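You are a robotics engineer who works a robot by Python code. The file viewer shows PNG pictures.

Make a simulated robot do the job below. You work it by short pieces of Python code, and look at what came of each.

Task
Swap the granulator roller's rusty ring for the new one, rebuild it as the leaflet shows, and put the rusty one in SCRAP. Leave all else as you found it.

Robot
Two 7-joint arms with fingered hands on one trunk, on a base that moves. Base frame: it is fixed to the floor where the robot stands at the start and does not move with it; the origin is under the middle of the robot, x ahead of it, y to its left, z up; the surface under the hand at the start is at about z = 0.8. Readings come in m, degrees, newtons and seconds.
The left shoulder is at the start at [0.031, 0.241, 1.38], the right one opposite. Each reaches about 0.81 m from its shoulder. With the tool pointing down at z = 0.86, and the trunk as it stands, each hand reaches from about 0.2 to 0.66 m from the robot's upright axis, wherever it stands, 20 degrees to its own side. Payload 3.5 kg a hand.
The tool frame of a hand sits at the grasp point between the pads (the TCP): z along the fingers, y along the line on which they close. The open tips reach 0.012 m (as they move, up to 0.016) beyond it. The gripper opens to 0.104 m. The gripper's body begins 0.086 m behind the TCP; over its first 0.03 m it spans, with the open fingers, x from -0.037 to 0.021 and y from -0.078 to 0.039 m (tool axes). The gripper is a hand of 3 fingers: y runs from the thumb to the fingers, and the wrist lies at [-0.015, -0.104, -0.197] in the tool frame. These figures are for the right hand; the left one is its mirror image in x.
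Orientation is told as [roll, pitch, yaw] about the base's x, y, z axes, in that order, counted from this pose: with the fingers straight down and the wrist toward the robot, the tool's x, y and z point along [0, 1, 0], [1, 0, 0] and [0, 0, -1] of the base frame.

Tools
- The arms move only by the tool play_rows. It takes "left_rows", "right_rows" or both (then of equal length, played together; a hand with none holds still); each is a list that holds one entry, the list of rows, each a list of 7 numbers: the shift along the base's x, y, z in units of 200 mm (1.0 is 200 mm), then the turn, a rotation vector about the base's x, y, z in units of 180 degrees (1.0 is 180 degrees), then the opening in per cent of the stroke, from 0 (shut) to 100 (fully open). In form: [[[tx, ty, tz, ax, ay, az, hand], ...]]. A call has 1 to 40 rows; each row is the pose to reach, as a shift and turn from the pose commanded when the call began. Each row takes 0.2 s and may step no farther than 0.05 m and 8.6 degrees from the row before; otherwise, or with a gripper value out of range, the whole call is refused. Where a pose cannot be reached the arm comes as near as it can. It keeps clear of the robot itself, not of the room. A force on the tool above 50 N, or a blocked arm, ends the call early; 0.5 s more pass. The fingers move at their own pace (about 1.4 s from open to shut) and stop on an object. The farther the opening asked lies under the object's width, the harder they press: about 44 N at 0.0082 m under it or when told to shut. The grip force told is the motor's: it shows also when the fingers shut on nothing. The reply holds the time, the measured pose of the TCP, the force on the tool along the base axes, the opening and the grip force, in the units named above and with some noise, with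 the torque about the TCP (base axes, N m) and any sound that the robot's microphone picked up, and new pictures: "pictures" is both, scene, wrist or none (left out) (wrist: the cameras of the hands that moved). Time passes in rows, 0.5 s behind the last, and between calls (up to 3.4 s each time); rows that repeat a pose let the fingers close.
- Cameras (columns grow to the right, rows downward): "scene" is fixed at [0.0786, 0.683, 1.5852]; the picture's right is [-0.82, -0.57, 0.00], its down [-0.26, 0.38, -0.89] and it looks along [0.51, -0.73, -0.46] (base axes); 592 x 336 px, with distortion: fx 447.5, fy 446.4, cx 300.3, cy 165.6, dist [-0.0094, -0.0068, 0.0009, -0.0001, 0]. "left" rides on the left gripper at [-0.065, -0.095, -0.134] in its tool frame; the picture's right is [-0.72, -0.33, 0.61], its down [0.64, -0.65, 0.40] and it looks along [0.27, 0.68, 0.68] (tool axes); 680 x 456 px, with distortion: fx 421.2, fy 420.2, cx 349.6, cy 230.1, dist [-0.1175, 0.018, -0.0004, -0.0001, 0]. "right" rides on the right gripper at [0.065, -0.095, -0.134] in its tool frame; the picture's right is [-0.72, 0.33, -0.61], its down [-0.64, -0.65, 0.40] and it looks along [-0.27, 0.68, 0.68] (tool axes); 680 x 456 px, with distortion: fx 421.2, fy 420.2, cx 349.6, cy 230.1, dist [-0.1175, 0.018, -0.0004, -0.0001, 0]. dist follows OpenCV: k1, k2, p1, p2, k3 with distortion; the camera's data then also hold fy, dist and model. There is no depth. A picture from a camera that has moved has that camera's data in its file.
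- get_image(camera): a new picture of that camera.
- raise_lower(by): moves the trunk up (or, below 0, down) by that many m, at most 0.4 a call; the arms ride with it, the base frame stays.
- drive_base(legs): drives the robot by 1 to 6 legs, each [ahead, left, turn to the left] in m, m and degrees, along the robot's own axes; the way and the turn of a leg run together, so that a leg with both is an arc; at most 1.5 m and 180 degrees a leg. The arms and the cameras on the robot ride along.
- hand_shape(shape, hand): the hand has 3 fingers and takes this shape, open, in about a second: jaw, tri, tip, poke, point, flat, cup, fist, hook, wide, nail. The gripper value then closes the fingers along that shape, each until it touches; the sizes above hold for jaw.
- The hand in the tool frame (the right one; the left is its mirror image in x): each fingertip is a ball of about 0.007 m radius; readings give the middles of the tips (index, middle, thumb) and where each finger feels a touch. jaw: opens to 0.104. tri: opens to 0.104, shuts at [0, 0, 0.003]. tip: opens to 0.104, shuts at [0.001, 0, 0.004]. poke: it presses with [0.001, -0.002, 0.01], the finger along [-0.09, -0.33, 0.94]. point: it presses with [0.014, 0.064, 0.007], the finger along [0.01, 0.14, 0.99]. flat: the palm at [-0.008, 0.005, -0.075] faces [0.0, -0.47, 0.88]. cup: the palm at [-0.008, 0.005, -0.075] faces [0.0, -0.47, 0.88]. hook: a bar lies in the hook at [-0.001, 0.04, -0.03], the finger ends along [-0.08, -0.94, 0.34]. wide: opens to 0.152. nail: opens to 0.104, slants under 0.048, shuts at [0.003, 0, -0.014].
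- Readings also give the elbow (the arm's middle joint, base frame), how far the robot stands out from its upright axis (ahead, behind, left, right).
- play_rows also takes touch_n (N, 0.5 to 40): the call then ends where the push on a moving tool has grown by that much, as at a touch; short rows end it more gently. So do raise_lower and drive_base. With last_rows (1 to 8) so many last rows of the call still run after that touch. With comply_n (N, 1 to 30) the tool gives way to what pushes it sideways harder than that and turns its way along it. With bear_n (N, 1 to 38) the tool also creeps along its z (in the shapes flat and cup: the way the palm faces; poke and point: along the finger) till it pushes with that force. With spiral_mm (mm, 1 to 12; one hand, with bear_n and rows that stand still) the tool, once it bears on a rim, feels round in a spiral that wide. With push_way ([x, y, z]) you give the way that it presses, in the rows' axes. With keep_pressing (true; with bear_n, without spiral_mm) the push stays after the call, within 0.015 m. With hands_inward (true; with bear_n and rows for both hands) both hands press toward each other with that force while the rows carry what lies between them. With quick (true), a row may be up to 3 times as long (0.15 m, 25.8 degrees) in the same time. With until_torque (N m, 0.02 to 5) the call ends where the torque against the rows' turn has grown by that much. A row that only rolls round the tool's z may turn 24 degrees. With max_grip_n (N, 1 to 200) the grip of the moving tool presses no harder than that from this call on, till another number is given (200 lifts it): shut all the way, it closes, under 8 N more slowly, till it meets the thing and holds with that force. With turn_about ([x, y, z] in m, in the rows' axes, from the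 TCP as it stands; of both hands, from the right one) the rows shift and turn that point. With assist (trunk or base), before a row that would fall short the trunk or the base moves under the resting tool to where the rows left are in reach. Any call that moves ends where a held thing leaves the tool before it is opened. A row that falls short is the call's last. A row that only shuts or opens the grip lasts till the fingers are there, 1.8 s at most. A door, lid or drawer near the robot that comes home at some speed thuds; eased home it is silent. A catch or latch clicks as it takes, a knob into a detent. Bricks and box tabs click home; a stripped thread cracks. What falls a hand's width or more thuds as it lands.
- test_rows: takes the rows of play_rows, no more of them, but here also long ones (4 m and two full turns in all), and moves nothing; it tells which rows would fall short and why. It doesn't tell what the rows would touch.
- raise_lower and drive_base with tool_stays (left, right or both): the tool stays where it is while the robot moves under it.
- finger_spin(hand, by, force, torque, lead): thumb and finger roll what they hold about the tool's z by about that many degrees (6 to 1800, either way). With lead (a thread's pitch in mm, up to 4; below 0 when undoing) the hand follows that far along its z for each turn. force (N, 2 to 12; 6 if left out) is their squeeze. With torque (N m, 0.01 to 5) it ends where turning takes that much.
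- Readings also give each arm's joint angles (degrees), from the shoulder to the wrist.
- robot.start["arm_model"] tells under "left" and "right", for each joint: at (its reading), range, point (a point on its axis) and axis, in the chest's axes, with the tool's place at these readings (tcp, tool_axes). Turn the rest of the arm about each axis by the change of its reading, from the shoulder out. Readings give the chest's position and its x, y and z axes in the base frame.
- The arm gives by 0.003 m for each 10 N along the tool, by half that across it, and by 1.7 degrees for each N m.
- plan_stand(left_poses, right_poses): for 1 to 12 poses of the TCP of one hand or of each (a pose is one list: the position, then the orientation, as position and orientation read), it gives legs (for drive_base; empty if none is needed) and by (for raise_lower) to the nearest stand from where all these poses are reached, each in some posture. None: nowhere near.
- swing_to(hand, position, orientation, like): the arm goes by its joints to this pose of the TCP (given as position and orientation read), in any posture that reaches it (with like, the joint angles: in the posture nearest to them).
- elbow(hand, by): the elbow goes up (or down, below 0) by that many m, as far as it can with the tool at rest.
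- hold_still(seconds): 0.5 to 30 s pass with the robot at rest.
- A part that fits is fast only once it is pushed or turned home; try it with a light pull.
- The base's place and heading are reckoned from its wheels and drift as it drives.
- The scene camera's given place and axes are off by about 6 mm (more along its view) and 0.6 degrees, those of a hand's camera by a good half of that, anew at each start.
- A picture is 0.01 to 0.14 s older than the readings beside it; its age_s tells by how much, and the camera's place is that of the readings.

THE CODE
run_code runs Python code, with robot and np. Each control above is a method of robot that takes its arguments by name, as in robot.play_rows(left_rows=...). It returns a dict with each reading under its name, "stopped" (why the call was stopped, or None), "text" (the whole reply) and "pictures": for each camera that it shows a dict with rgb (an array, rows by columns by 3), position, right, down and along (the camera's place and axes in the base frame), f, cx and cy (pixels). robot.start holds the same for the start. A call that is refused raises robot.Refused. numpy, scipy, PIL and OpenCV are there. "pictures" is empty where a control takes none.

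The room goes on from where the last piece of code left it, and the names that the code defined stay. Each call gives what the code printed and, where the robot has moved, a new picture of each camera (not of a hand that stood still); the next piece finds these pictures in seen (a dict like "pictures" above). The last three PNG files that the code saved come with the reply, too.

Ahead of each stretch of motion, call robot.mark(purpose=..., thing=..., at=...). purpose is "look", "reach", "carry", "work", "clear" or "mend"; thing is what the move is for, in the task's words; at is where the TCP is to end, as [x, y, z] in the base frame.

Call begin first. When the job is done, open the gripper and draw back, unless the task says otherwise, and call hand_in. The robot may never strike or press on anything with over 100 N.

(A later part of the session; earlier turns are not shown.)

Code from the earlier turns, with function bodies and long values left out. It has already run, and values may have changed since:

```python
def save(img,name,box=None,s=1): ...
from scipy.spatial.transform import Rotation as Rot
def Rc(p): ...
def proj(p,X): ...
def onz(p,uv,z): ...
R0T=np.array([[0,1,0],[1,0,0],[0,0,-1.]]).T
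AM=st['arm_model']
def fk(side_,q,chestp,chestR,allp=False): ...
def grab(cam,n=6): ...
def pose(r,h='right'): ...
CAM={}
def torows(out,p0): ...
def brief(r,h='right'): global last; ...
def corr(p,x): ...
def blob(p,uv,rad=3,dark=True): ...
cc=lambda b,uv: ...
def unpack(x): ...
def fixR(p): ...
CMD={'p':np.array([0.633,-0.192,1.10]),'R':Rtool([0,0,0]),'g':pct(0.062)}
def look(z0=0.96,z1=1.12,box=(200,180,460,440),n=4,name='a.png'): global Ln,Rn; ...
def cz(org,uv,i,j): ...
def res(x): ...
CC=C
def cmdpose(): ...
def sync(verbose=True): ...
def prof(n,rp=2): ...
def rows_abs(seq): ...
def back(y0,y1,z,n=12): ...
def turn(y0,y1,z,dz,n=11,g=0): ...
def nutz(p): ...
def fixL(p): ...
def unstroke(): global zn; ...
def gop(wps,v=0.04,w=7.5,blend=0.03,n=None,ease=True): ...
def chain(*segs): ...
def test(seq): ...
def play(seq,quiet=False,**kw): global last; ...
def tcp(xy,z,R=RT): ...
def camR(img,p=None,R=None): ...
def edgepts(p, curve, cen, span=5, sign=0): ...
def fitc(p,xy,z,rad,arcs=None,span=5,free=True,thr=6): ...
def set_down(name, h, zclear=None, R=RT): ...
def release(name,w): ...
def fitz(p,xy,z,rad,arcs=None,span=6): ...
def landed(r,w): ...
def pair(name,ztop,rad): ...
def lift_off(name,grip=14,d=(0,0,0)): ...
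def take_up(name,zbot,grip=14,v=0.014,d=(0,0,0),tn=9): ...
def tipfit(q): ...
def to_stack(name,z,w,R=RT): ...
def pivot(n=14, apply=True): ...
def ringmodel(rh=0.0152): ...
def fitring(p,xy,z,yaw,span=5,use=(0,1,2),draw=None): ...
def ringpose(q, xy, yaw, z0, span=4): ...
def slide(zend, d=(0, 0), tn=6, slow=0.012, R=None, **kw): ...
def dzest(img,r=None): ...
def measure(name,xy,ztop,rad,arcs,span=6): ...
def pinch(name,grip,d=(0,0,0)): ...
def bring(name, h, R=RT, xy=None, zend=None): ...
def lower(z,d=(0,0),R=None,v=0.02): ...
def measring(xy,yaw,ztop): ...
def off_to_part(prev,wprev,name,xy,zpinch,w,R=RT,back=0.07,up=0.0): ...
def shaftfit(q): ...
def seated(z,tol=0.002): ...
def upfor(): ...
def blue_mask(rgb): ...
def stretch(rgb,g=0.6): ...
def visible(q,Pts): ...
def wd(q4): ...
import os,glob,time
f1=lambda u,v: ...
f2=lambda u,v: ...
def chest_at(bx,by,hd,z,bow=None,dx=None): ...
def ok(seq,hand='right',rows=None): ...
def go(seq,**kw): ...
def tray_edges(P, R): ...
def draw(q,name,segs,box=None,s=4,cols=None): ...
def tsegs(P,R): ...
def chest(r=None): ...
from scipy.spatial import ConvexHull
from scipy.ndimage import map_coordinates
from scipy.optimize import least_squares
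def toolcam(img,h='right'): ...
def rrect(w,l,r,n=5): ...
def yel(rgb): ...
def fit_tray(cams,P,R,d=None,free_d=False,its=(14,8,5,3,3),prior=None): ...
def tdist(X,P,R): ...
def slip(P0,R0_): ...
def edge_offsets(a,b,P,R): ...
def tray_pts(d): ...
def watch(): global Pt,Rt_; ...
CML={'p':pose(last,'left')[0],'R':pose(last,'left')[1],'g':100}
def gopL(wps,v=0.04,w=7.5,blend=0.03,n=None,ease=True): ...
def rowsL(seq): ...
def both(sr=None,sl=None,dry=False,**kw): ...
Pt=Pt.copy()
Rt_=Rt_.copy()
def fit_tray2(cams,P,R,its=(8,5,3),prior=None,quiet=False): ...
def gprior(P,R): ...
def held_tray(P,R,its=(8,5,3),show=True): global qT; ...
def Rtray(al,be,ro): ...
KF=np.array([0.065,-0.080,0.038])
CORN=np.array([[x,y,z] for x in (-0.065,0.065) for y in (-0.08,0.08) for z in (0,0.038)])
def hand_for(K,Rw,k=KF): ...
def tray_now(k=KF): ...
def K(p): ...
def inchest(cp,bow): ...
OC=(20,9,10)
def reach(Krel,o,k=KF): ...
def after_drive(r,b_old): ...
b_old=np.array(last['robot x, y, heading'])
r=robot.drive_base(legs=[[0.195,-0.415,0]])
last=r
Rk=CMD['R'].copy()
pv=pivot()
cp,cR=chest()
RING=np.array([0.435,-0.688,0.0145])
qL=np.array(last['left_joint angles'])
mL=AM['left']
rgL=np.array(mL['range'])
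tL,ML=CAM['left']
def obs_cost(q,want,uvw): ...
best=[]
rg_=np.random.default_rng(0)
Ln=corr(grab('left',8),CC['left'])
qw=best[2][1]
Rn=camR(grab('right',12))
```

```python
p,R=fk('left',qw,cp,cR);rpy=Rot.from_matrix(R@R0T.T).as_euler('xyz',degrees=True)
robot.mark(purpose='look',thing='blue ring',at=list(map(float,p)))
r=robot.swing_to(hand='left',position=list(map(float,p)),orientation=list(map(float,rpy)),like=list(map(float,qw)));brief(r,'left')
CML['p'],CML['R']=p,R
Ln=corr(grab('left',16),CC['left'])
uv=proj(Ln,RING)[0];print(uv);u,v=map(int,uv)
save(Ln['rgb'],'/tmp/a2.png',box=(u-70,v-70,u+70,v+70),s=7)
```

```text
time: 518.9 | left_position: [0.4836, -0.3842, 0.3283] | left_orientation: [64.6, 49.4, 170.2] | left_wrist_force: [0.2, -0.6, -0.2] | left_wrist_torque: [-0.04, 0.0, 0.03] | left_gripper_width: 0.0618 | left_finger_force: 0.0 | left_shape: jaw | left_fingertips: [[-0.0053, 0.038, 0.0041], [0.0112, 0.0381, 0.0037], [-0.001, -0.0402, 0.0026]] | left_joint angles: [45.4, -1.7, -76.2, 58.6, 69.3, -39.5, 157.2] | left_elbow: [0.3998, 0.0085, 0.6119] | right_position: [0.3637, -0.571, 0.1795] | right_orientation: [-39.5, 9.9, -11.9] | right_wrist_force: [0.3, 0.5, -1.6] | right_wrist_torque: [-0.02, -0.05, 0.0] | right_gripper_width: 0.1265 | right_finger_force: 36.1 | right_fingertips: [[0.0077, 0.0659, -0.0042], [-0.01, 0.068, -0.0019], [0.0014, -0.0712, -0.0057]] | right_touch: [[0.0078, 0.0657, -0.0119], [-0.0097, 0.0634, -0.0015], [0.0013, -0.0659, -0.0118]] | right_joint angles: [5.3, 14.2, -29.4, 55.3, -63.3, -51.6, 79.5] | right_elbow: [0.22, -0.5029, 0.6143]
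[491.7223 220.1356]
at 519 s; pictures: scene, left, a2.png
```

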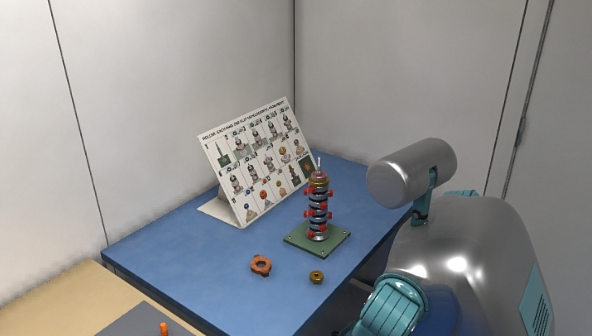

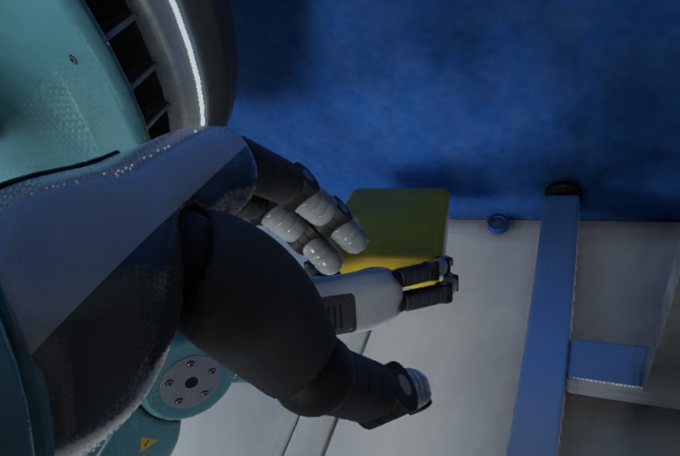

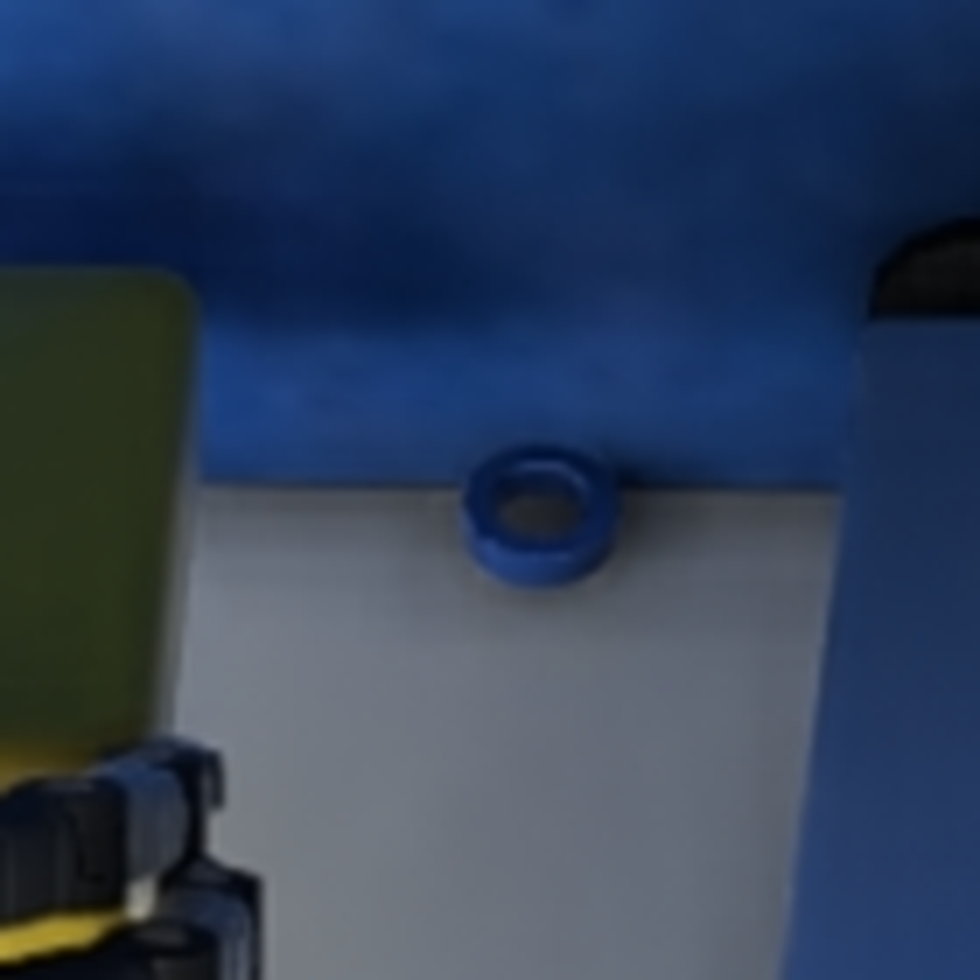

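```python
Lraw=grab('left',24);L_=corr(Lraw,CC['left'])
Rimg=grab('right',16)
pm,Rm=pose(last);print('meas-cmd',np.round((pm-CMD['p'])*1000,1),Rot.from_matrix(Rm@CMD['R'].T).as_rotvec(degrees=True))
Rn=camR(Rimg,pm,Rm)
def brighten(a,g=0.6): return (255*(a/255.0)**g).astype(np.uint8)
def edge_pts(img,a,b,n=25,W=4):
    a=np.array(a,float);b=np.array(b,float);t=(b-a)/np.linalg.norm(b-a);nn=np.array([t[1],-t[0]]);out=[]
    for f_ in np.linspace(0,1,n):
        u=a+(b-a)*f_;s=np.arange(-W,W+0.01,0.25)
        rgb=np.stack([np.mean([map_coordinates(img[...,c].astype(float),(u+k*t+s[:,None]*nn)[:,::-1].T,order=1) for k in (-1,0,1)],0) for c in range(3)],1)
        dv=rgb[-1]-rgb[0];fr=np.clip((rgb-rgb[0])@dv/(dv@dv),0,1);out.append(u+nn*(W-(fr.sum()-0.5)*0.25))
    return np.array(out)
wR=np.vstack([edge_pts(Rimg['rgb'],(422,7),(343,114))]);wL=np.vstack([edge_pts(Lraw['rgb'],(452,219),(484,219.5),10),edge_pts(Lraw['rgb'],(515,220),(538,220),8),edge_pts(Lraw['rgb'],(585,221),(670,222),12)])
WRp=np.array([onz(Rn,u,0) for u in wR]);WLp=np.array([onz(L_,u,0) for u in wL])
print('wall by right',np.polyfit(WRp[:,0]-0.44,WRp[:,1],1),'by left',np.polyfit(WLp[:,0]-0.44,WLp[:,1],1))
Pw=pm+Rm@Pt;Rw=Rm@Rt_
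q=dict(L_);q['rgb']=brighten(L_['rgb'])
draw(q,'/tmp/a2.png',tsegs(Pw,Rw),box=(330,170,600,320),s=4.5)
q=dict(Rn);q['rgb']=brighten(Rn['rgb']);draw(q,'/tmp/a1.png',tsegs(Pw,Rw),box=(30,90,450,456),s=2.5)
```

```text
meas-cmd [ 1.9 -0.5 -0.5] [0. 0. 0.]
wall by right [-0.013  -0.7017] by left [-0.0152 -0.7036]
at 519 s; pictures: a2.png, a1.png
```

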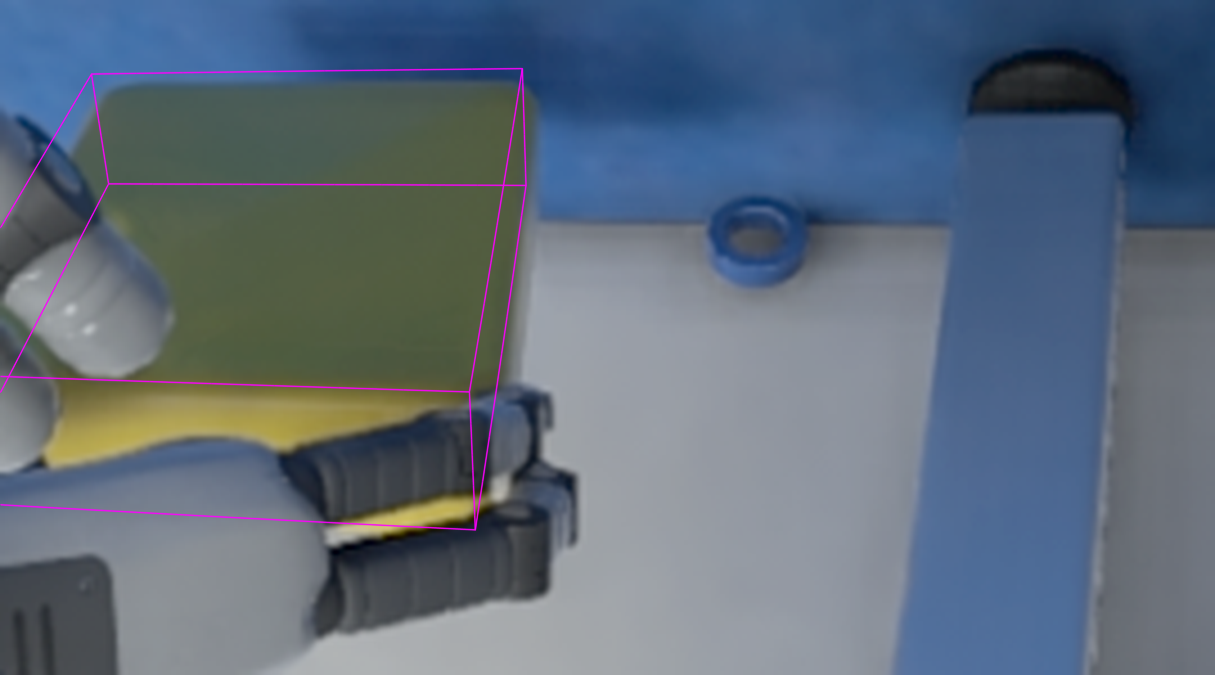

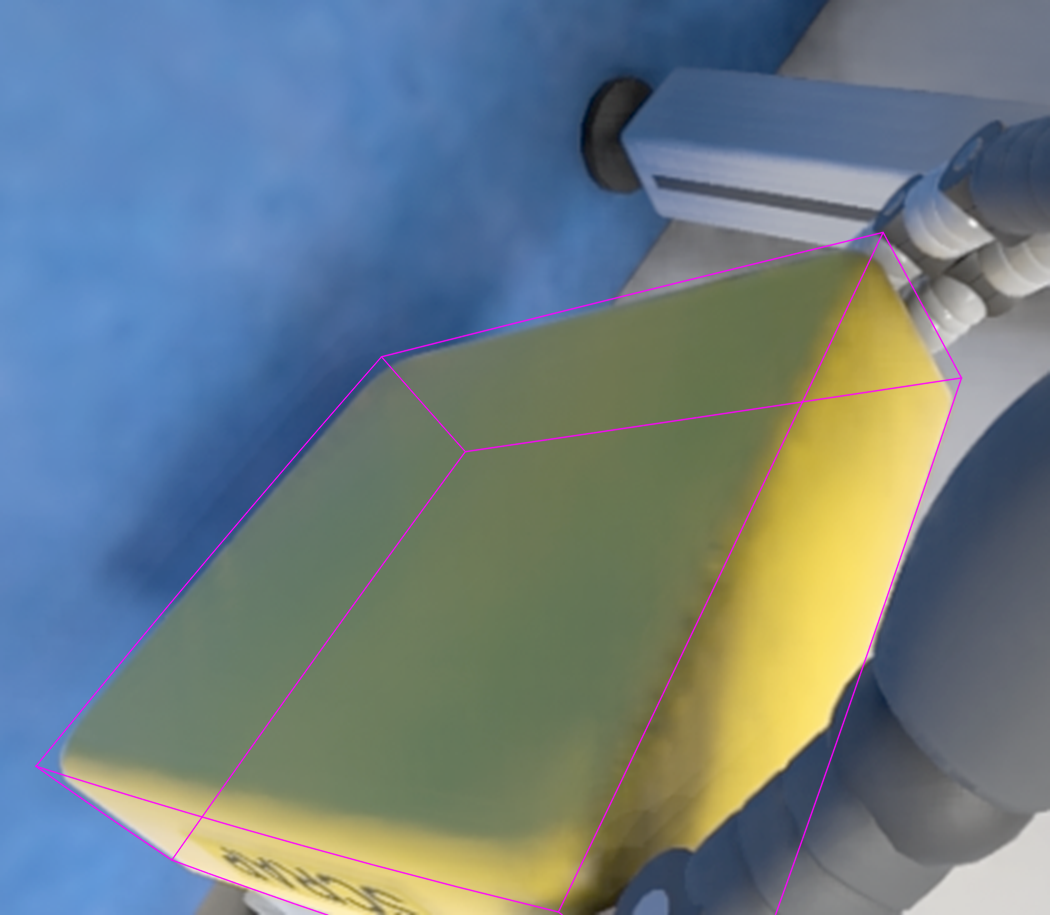

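```python
d_=np.array([0.130,0.160,0.038]);TW=0.130
def sil_dist(q,P,R,uv):
    u=proj(q,P+tray_pts(d_)@R.T);h=ConvexHull(u);return (np.c_[uv,np.ones(len(uv))]@h.equations.T).max(1)
qT=toolcam(Rimg)
PtG,RtG=fit_tray2([qT],Pt,Rt_,prior=gprior);Pt,Rt_=PtG.copy(),RtG.copy()
Pw=pm+Rm@Pt;Rw=Rm@Rt_
eL=np.vstack([edge_pts(Lraw['rgb'],(362,188.5),(440,188.5),15),edge_pts(Lraw['rgb'],(449.3,196),(449,214),6,3),edge_pts(Lraw['rgb'],(448.5,226),(446,250),6,3)])
WALL=lambda x:-0.7017-0.013*(x-0.44)
def fL(x):
    q=corr(L_,np.r_[0,0,0,x]);w=np.array([onz(q,u,0) for u in wL])
    return np.r_[sil_dist(q,Pw,Rw,eL),(w[:,1]-WALL(w[:,0]))*500,x*50]
s=least_squares(fL,np.zeros(3),x_scale=0.001);print(np.degrees(s.x),np.round(s.fun[:27],1),np.round(s.fun[27:].mean(),2))
LF=corr(L_,np.r_[0,0,0,s.x])
def leftimg(n=16):
    q=dict(LF);q['rgb']=grab('left',n)['rgb'];return q
def ring_segs(C,nrm=np.array([0.013,1,0.0])):
    nrm=nrm/np.linalg.norm(nrm);a=np.cross(nrm,[0,0,1.0]);a=a/np.linalg.norm(a) if np.linalg.norm(a)>1e-3 else np.array([1.0,0,0]);b=np.cross(a,nrm);th=np.linspace(0,2*np.pi,41)[:,None]
    c=np.cos(th)*a+np.sin(th)*b
    return [C+nrm*0.005+c*0.0145,C+nrm*0.005+c*0.00875,C-nrm*0.005+c*0.0145]
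# silhouette of the ring against the wall
c0=np.array([498.0,223.3]);ang=np.radians(np.arange(-5,186,10));sil=[]
for a in ang:
    dv=np.array([np.cos(a),np.sin(a)]);tv=np.array([-dv[1],dv[0]]);sil.append(edge_pts(Lraw['rgb'],c0+dv*10.6-tv*0.01,c0+dv*10.6+tv*0.01,1,3)[0])
sil=np.array(sil)
def fR(x):
    u=proj(LF,np.vstack(ring_segs(np.array([x[0],x[1],0.0145]))[::2]));h=ConvexHull(u);return (np.c_[sil,np.ones(len(sil))]@h.equations.T).max(1)
s=least_squares(fR,[0.443,-0.696],x_scale=0.001);RING=np.array([*s.x,0.0145]);print('ring',np.round(RING,4),'gap to wall mm',round((RING[1]-0.005-WALL(RING[0]))*1000,1),np.round(s.fun,1))
q=dict(LF);q['rgb']=brighten(LF['rgb'])
draw(q,'/tmp/a2.png',tsegs(Pw,Rw)+ring_segs(RING)+[[[0.3,WALL(0.3),0],[0.6,WALL(0.6),0]]],box=(420,175,560,265),s=8)
Kw=Pw+Rw@KF;print('K',np.round(Kw,4))
# bench leg: front face and its corners
for uv in [(289,120),(279,145),(294,177)]: print(np.round(onz(Rn,uv,0.02),3))
for uv in [(544.5,195),(579,195)]: print(np.round(onz(LF,uv,0.02),3))
```

```text
tray fit n 106 median res 0.32
[ 0.1083 -0.2171 -0.0733] [-0.2 -0.1 -0.2 -0.1 -0.1 -0.2 -0.1 -0.1  0.2  0.2  0.3  0.2  0.2  0.  -0.1 -0.2 -0.2 -0.4 -0.7 -0.8 -1.  -0.4  0.1  0.5  0.7  1.2  1.3] 0.0
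ring [ 0.4407 -0.6928  0.0145] gap to wall mm 3.9 [-0.1 -0.7 -0.9 -0.4 -0.   0.1  0.2  0.3  0.3  0.2  0.1  0.  -0.1 -0.2 -0.4 -0.3 -0.2 -0.3 -0.4 -0.2]
K [ 0.388  -0.6459  0.0376]
[ 0.533 -0.627  0.02 ]
[ 0.51  -0.636  0.02 ]
[ 0.508 -0.675  0.02 ]
[ 0.506 -0.634  0.02 ]
[ 0.545 -0.635  0.02 ]
at 519 s; pictures: a2.png
```

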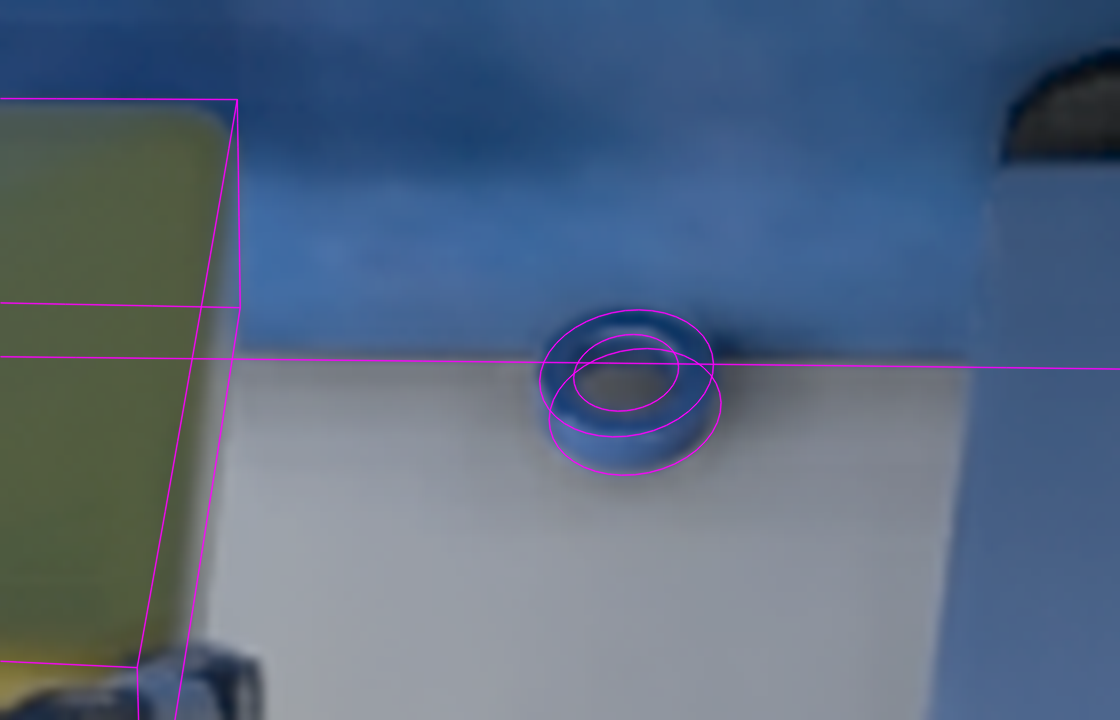

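```python
YAWW=-0.75
def Rtw(o): return Rot.from_euler('z',YAWW,degrees=True).as_matrix()@Rtray(*o)
PtN,RtN=Pt.copy(),Rt_.copy()   # the unloaded seat of the tray in the hand
def hand_for(Kp,Rw,k=KF):
    R=Rw@RtN.T;return np.array(Kp)-R@(PtN+RtN@k),R
def Kmeas(r=None,loaded=False):
    p,R=pose(last if r is None else r);P_,R_=(Pt,Rt_) if loaded else (PtN,RtN)
    return p+R@(P_+R_@KF),(p+(P_+CORN@R_.T)@R.T)[:,2].min()
def short(r):
    k,lo=Kmeas(r);print('t',r['time'],'K',np.round(k,4),'low',round(lo,4),'F',r.get('right_mean force',r['right_wrist_force']),'T',r['right_wrist_torque'],'stopped',r['stopped'],'elbow',r['right_elbow'],r.get('sound',''))
def goK(wps,v=0.01,w=3,blend=0.005,hold=0,**kw):
    seq=gop([(*hand_for(k,Rtw(o)),70) for k,o in wps],v=v,w=w,blend=blend);seq+=[seq[-1]]*hold
    if not ok(seq): raise RuntimeError('not played')
    r=play(seq,quiet=True,**kw);short(r);return r
robot.mark(purpose='mend',thing='blue ring',at=list(map(float,hand_for((0.428,-0.668,0.012),Rtw(OC))[0])))
r=goK([((0.428,-0.668,0.023),OC)],v=0.012)
p0=CMD['p'].copy();seq=[(p0-[0,0,0.001*k],CMD['R'],70) for k in range(1,17)]
print(ok(seq));r=play(seq,quiet=True,touch_n=2);short(r)
r=robot.hold_still(seconds=0.8);last=r;short(r)
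```

```text
err [ 1.  -1.5  0.2]
t 520.7 K [ 0.429  -0.6698  0.0234] low 0.0103 F [0.2, -0.9, -0.9] T [0.04, -0.05, -0.02] stopped None elbow [0.2673, -0.4961, 0.6008] 
True
STOPPED at [ 0.4071 -0.5915  0.1562] off line 0.0007
t 523.2 K [ 0.4284 -0.6678  0.0148] low 0.0017 F [-1.1, 0.7, 0.6] T [0.03, -0.01, -0.02] stopped stopped in row 10 (right hand): the force on the tool changed by as much as was asked; the commanded pose now lies on the row's line, as far along as the tool got elbow [0.2799, -0.4853, 0.5986] 
t 524.0 K [ 0.4285 -0.6679  0.0149] low 0.0018 F [-0.18, 0.24, -0.14] T [0.04, -0.01, 0.03] stopped None elbow [0.2799, -0.4853, 0.5986]
at 524 s; pictures: scene, right
```

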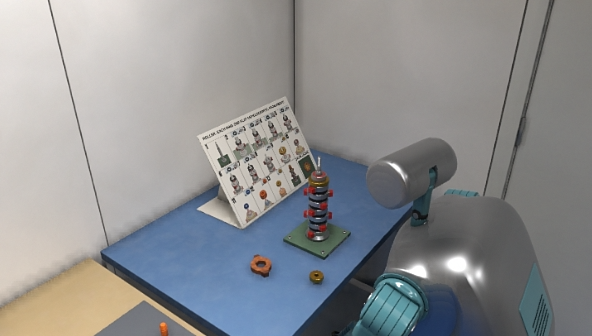

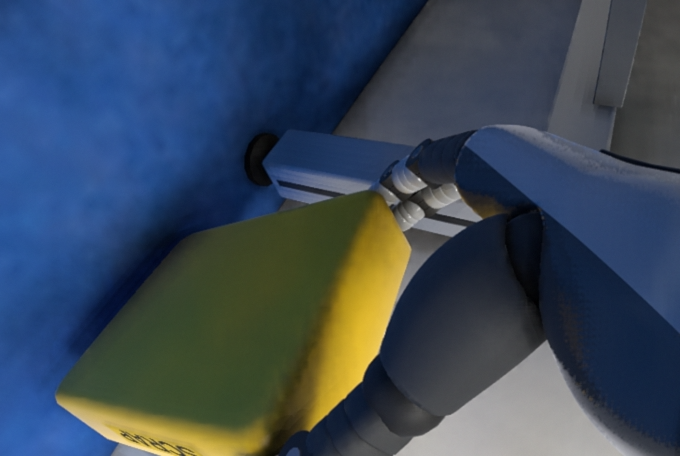

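```python
DZ=0.002
def tray_edge(img=None):
    img=grab('right',8)['rgb'] if img is None else img
    C=np.log(img.astype(float)+12);Cb=C[...,2]-0.5*(C[...,0]+C[...,1]);out=[]
    for a,b in (((66,382),(100,338)),((125,306),(165,258)),((200,231),(255,218))):
        a=np.array(a,float);b=np.array(b,float);t=(b-a)/np.linalg.norm(b-a);nn=np.array([t[1],-t[0]]);s=np.arange(-25,25.01,0.1)
        c=np.mean([map_coordinates(Cb,(a+(b-a)*f_+s[:,None]*nn)[:,::-1].T,order=1) for f_ in np.linspace(0,1,15)],0)
        g=np.convolve(np.gradient(c),np.ones(15)/15,'same');g[:10]=0;g[-10:]=0;out.append(s[np.argmax(g)])
    return np.round(out,1)
def lookL(name='/tmp/a2.png',ring=None,box=(450,190,550,275),s=11):
    q=leftimg();q['rgb']=brighten(q['rgb']);p,R=pose(last);Kp=p+R@(PtN+RtN@KF);Rw=R@RtN
    segs=[[Kp,Kp+Rw[:,1]*0.02],[Kp,Kp-Rw[:,0]*0.02],[Kp,Kp-Rw[:,2]*0.038]]
    segs=[np.array(s_)-[0,0,DZ] for s_ in segs]
    if ring is not None: segs+=ring_segs(np.array(ring))
    draw(q,name,segs,box=box,s=s);return q
robot.mark(purpose='mend',thing='blue ring',at=list(map(float,hand_for((0.441,-0.694,0.0195),Rtw(OC))[0])))
r=goK([((0.434,-0.671,0.020),OC),((0.4405,-0.679,0.0197),OC)],v=0.006,hold=1)
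E0=tray_edge();print('edge',E0);lookL('/tmp/a1.png')
```

```text
err [-0.6  0.4  0.8]
t 525.5 K [ 0.4399 -0.6789  0.0207] low 0.0076 F [-0.1, 0.4, -1.6] T [0.02, -0.04, 0.01] stopped None elbow [0.2841, -0.4954, 0.6] 
edge [4.6 1.9 0.7]
at 526 s; pictures: scene, right, a1.png
```

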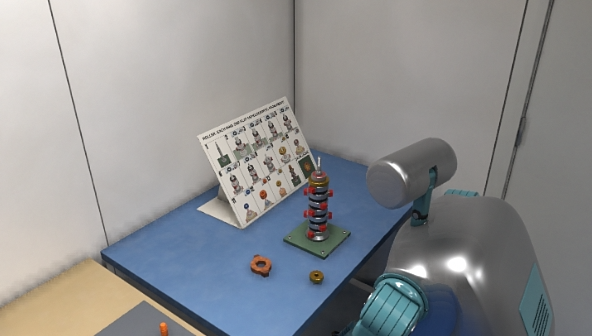

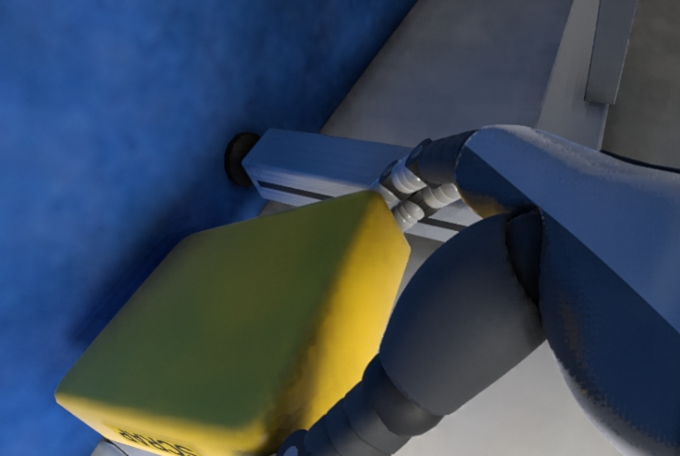

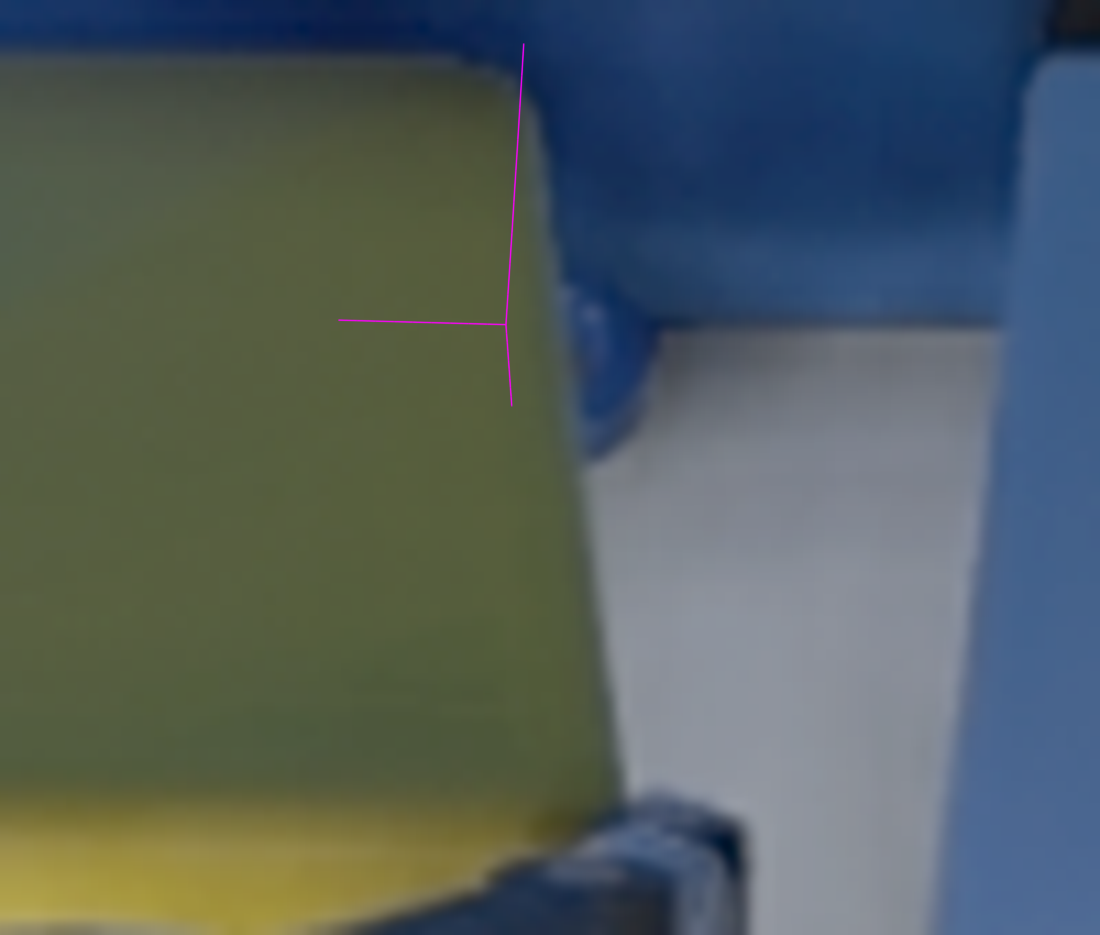

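```python
r=goK([((0.4400,-0.693,0.0190),OC)],v=0.003,hold=2,touch_n=2.0)
print('edge',tray_edge()-E0);lookL('/tmp/a1.png')
```

```text
err [ 1.  -0.9  0.5]
t 527.5 K [ 0.441  -0.6942  0.0197] low 0.0066 F [-0.15, -0.05, -1.15] T [0.02, -0.05, -0.01] stopped None elbow [0.283, -0.5015, 0.6004] 
edge [9.2 7.  4.8]
at 528 s; pictures: scene, right, a1.png
```

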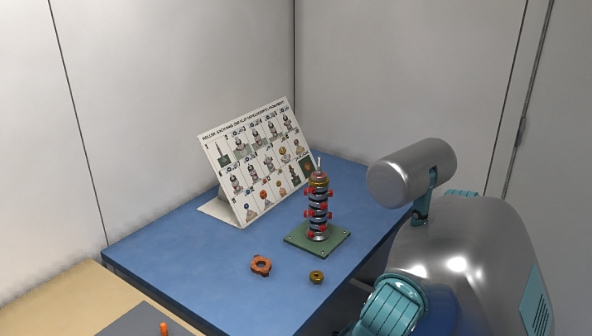

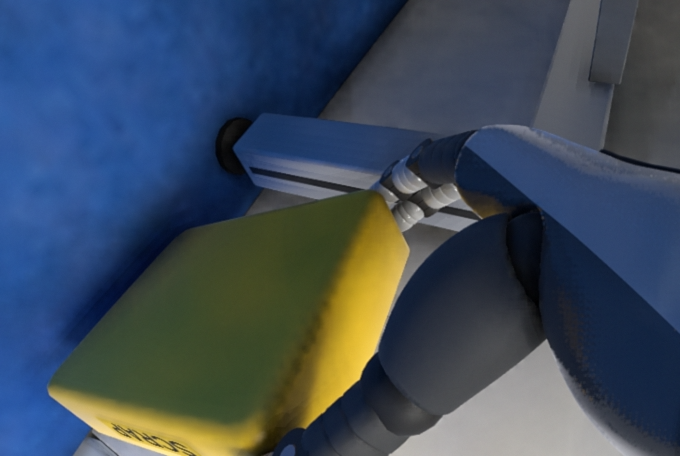

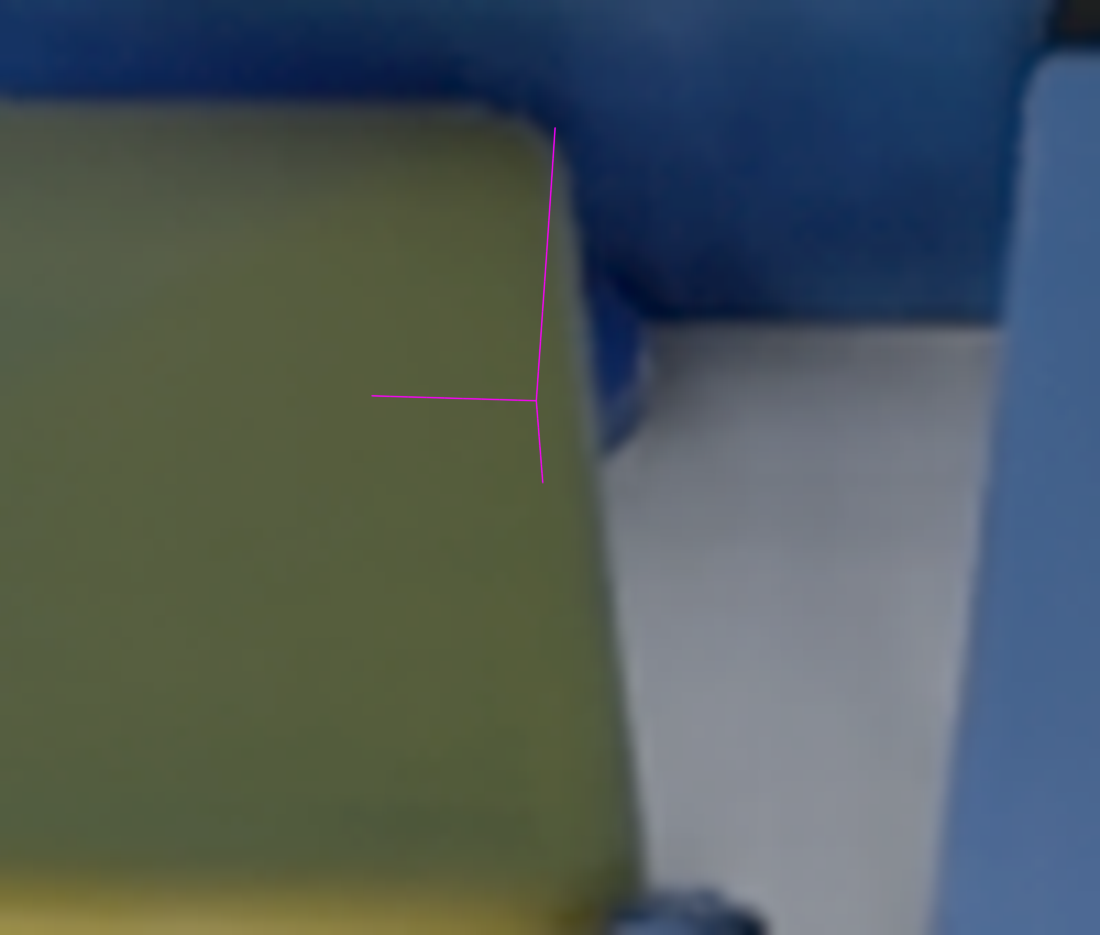

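```python
r=robot.hold_still(seconds=1.5);last=r;short(r);print('edge',tray_edge()-E0)
qa=leftimg(20)
r=goK([((0.4415,-0.696,0.0300),OC)],v=0.002,hold=3)
print('edge',tray_edge()-E0);qb=lookL('/tmp/a1.png')
```

```text
t 529.0 K [ 0.4411 -0.6939  0.0196] low 0.0065 F [0.15, 0.15, -1.24] T [0.06, -0.07, 0.01] stopped None elbow [0.283, -0.5015, 0.6004] 
edge [7.4 5.9 4. ]
   err [0.4 0.3 0.5]
t 531.3 K [ 0.442  -0.6957  0.0306] low 0.0176 F [0.14, 0.52, -1.49] T [0.08, -0.01, -0.02] stopped None elbow [0.2695, -0.5104, 0.6087] 
edge [15.7 13.7  9.9]
at 531 s; pictures: scene, right, a1.png
```

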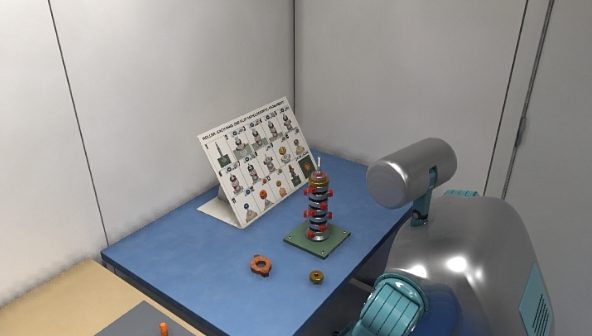

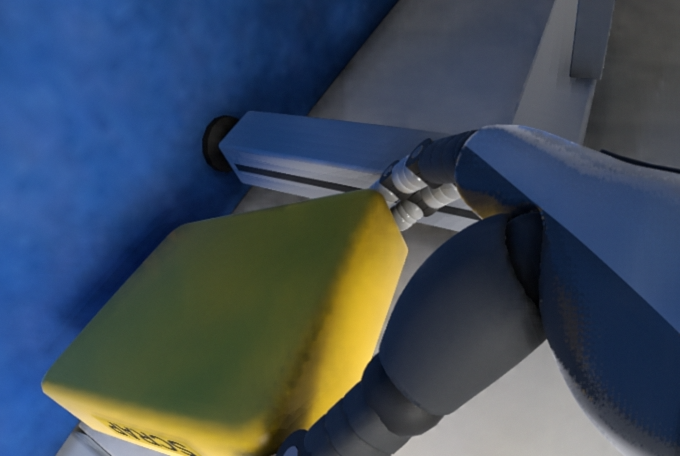

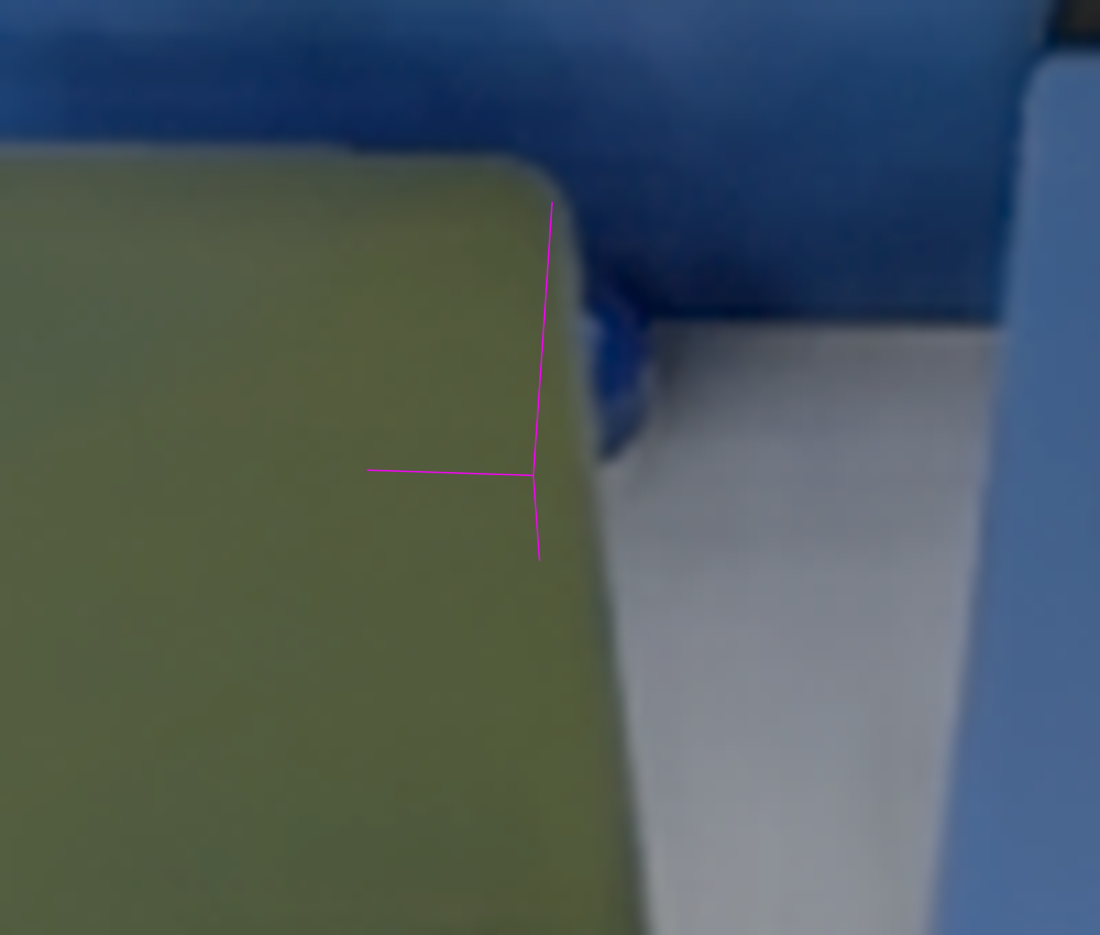

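```python
def loaded(its=(20,10,5,3)):
    global Pt,Rt_
    Pt,Rt_=held_tray(Pt,Rt_,its=its);p,R=pose(last);Rw=R@Rt_;Kp=p+R@(Pt+Rt_@KF)-[0,0,DZ]
    print('loaded K',np.round(Kp,4),'low',round((p+(Pt+CORN@Rt_.T)@R.T)[:,2].min()-DZ,4),'e1n %.1f e2n %.1f'%(np.degrees(np.arcsin(Rw[1,1])),np.degrees(np.arcsin(-Rw[1,0]))));slip(PtN,RtN)
    return Kp,Rw
Kp,Rw=loaded()
print(last['right_fingertips'],last['right_touch'])
a=np.hstack([brighten(x['rgb'],0.5)[205:245,480:520] for x in (LF,qa,leftimg(20))]);save(a,'/tmp/a2.png',s=12)
```

```text
tray fit n 118 median res 0.38
loaded K [ 0.4433 -0.6876  0.0239] low 0.013 e1n 14.4 e2n 12.3
slip at grip (tray axes, mm) [ 0.28 -0.59  0.43] turn [ 3.43  0.44 -0.07]
[[0.007, 0.0678, -0.0039], [-0.01, 0.068, -0.0019], [0.0009, -0.0726, -0.0047]] [[0.0081, 0.0636, -0.0123], [-0.0107, 0.0636, -0.0016], [0.0011, -0.0654, -0.0098]]
at 531 s; pictures: a1.png, a2.png
```

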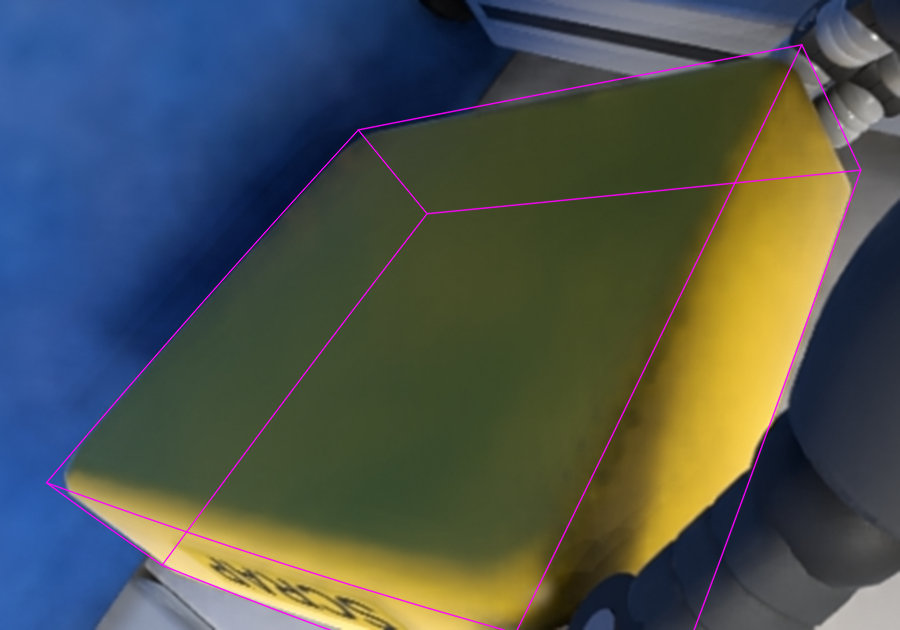

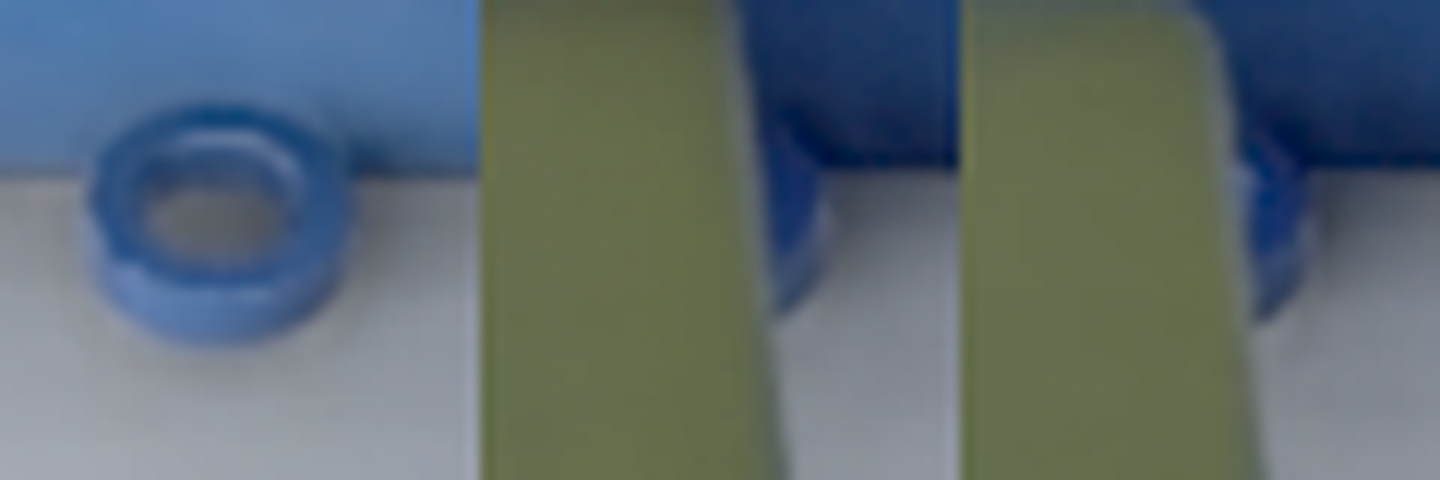

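```python
def sim2d(th0,mut,muw,h,v,pitch=0.0,gap0=0.0,T=None,stop=1.0,lift=0.0,dt=4e-5,clear=0.0):
    # mm, s; wall at y=0, floor z=0; ring 29 x 10 leaning th0 toward the wall; lip of thickness h comes from +y at v
    th0,mut,muw,h,v,pitch,gap0,lift,clear=[np.array(a,float) for a in np.broadcast_arrays(th0,mut,muw,h,v,pitch,gap0,lift,clear)]
    th=np.radians(th0);n=th.shape;g=9810.0;I=80.0;k=2.5e5;c=350.0
    loc=np.array([[-5,-14.5],[5,-14.5],[5,14.5],[-5,14.5]],float)
    y=5*np.cos(th)+14.5*np.sin(th)+gap0;z=5*np.sin(th)+14.5*np.cos(th)-0.03
    vy=np.zeros(n);vz=np.zeros(n);w=np.zeros(n)
    e0=y+5*np.cos(th)+14.5*np.sin(th)+0.5;Tn=((e0-stop)/v).max()+0.35 if T is None else T
    st=np.zeros((14,)+n);cp_,sp_=np.cos(np.radians(pitch)),np.sin(np.radians(pitch))
    for it in range(int(Tn/dt)):
        t=max(it*dt-0.03,0);e=np.maximum(e0-v*t,stop);ve=np.where((e>stop)&(t>0),-v,0);ez=clear+lift*(e0-e);vez=-lift*ve
        Fy=np.zeros(n);Fz=np.full(n,-g);M=np.zeros(n);cs,sn=np.cos(th),np.sin(th)
        def con(i,ry,rz,ny,nz,pen,mu,oy=0,oz=0):
            nonlocal Fy,Fz,M
            uy=vy-w*rz-oy;uz=vz+w*ry-oz;on=pen>0
            N=np.where(on,np.maximum(k*pen-c*(uy*ny+uz*nz),0),0);ut=-uy*nz+uz*ny
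            s=np.where(on,st[i]+ut*dt,0);f=np.clip(-k*s-0.5*c*ut,-mu*N,mu*N);st[i]=np.clip(s,-mu*N/k,mu*N/k)
            fy=N*ny-f*nz;fz=N*nz+f*ny;Fy=Fy+fy;Fz=Fz+fz;M=M+ry*fz-rz*fy
        for j in range(4):
            ry=cs*loc[j,0]-sn*loc[j,1];rz=sn*loc[j,0]+cs*loc[j,1]
            con(j,ry,rz,0,1,-(z+rz),muw);con(4+j,ry,rz,1,0,-(y+ry),muw)
            a=(y+ry-e);b=h+ez-(z+rz);ins=(a>0)&(b>0)&(np.minimum(a,b)<0.6);top=b<a
            con(8+j,ry,rz,np.where(top,0,-1),np.where(top,1,0),np.where(ins,np.minimum(a,b),0),mut,ve,vez)
        ry=e-y;rz=h+ez-z;a=cs*ry+sn*rz;b=-sn*ry+cs*rz;pa=5-np.abs(a);pb=14.5-np.abs(b);ins=(pa>0)&(pb>0);fa=pa<pb
        ny=np.where(fa,-np.sign(a)*cs,np.sign(b)*sn);nz=np.where(fa,-np.sign(a)*sn,-np.sign(b)*cs)
        con(12,ry,rz,ny,nz,np.where(ins,np.minimum(np.minimum(pa,pb),0.8),0),mut,ve,vez)
        vy=vy+Fy*dt;vz=vz+Fz*dt;w=w+M/I*dt;y=y+vy*dt;z=z+vz*dt;th=th+w*dt
        jam=(np.abs(th)<0.05)&(z<15)&(e<10.1+(y-5)*0)&(y<5.3)
        stop=np.where(jam,e,stop)
    low=z-5*np.abs(np.sin(th))-14.5*np.abs(np.cos(th))
    return low>h+ez-0.6,np.degrees(th),y
t0=time.time()
TH0=np.array([28,35,42,50])[:,None,None,None];MT=np.array([0.2,0.3,0.4,0.5,0.6])[None,:,None,None];HH=np.array([3,4,5])[None,None,:,None];VV=np.array([40,100,200,300])[None,None,None,:]
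okk,thf,yf=sim2d(TH0,MT,1.0,HH,VV)
print(time.time()-t0)
for ih,hh in enumerate(HH.ravel()):
    print('h',hh,' columns: mu_t',MT.ravel(),'each with v',VV.ravel())
    for i,t_ in enumerate(TH0.ravel()): print('  th',t_,'  '.join(''.join('#' if okk[i,j,ih,k] else '.' for k in range(4)) for j in range(5)))
```

```text
36.06345820426941
h 3  columns: mu_t [0.2 0.3 0.4 0.5 0.6] each with v [ 40 100 200 300]
  th 28 ####  ####  ####  ####  ####
  th 35 ####  ####  ####  ####  ####
  th 42 ###.  ###.  ###.  ###.  ###.
  th 50 ##..  ##..  ##..  #...  ##..
h 4  columns: mu_t [0.2 0.3 0.4 0.5 0.6] each with v [ 40 100 200 300]
  th 28 ####  ####  ####  ####  ####
  th 35 ####  ####  ####  ####  ####
  th 42 ###.  ###.  ###.  ###.  ###.
  th 50 ##..  .#..  ##..  ##..  ##..
h 5  columns: mu_t [0.2 0.3 0.4 0.5 0.6] each with v [ 40 100 200 300]
  th 28 ....  ....  ....  ....  ....
  th 35 ####  .###  .###  .###  .###
  th 42 #.##  ####  ####  ####  ####
  th 50 ##..  ##..  .#..  ##..  ##..
at 531 s; pictures: none, as the robot has not moved
```

```python
SH_=[]
def strip(n=5,box=(478,200,522,248)):
    SH_.append(brighten(leftimg(20)['rgb'],0.5)[box[1]:box[3],box[0]:box[2]]);save(np.hstack(SH_[-n:]),'/tmp/a2.png',s=min(12,1500/(44*min(n,len(SH_)))))
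strip()
robot.mark(purpose='mend',thing='blue ring',at=list(map(float,hand_for((0.440,-0.701,0.040),Rtw(OC))[0])))
r=goK([((0.4395,-0.701,0.0330),OC)],v=0.002,hold=4);print('edge',tray_edge()-E0);Kp,Rw=loaded();strip()
r=goK([((0.4390,-0.701,0.0370),OC)],v=0.0015,hold=4);print('edge',tray_edge()-E0);Kp,Rw=loaded();strip()
```

```text
err [1.1 0.3 0.7]
t 533.4 K [ 0.4408 -0.7003  0.0336] low 0.0206 F [0.14, 1.17, -1.14] T [0.14, 0.03, 0.0] stopped None elbow [0.2653, -0.5182, 0.6065] 
edge [19.4 20.8 14.8]
tray fit n 117 median res 0.38
loaded K [ 0.4429 -0.688   0.0248] low 0.0151 e1n 12.5 e2n 12.5
slip at grip (tray axes, mm) [ 0.47 -0.86  0.36] turn [ 5.2   0.26 -0.03]
   err [-1.2  0.   0.3]
t 535.3 K [ 0.438  -0.7006  0.0372] low 0.0242 F [0.32, 0.79, -1.53] T [0.13, -0.03, 0.06] stopped None elbow [0.2594, -0.5188, 0.6106] 
edge [-19.1  21.9  15.5]
tray fit n 128 median res 0.4
loaded K [ 0.4401 -0.6878  0.028 ] low 0.0186 e1n 12.2 e2n 12.9
slip at grip (tray axes, mm) [ 0.62 -0.95  0.34] turn [ 5.55 -0.1  -0.08]
at 535 s; pictures: scene, right, a1.png, a2.png
```

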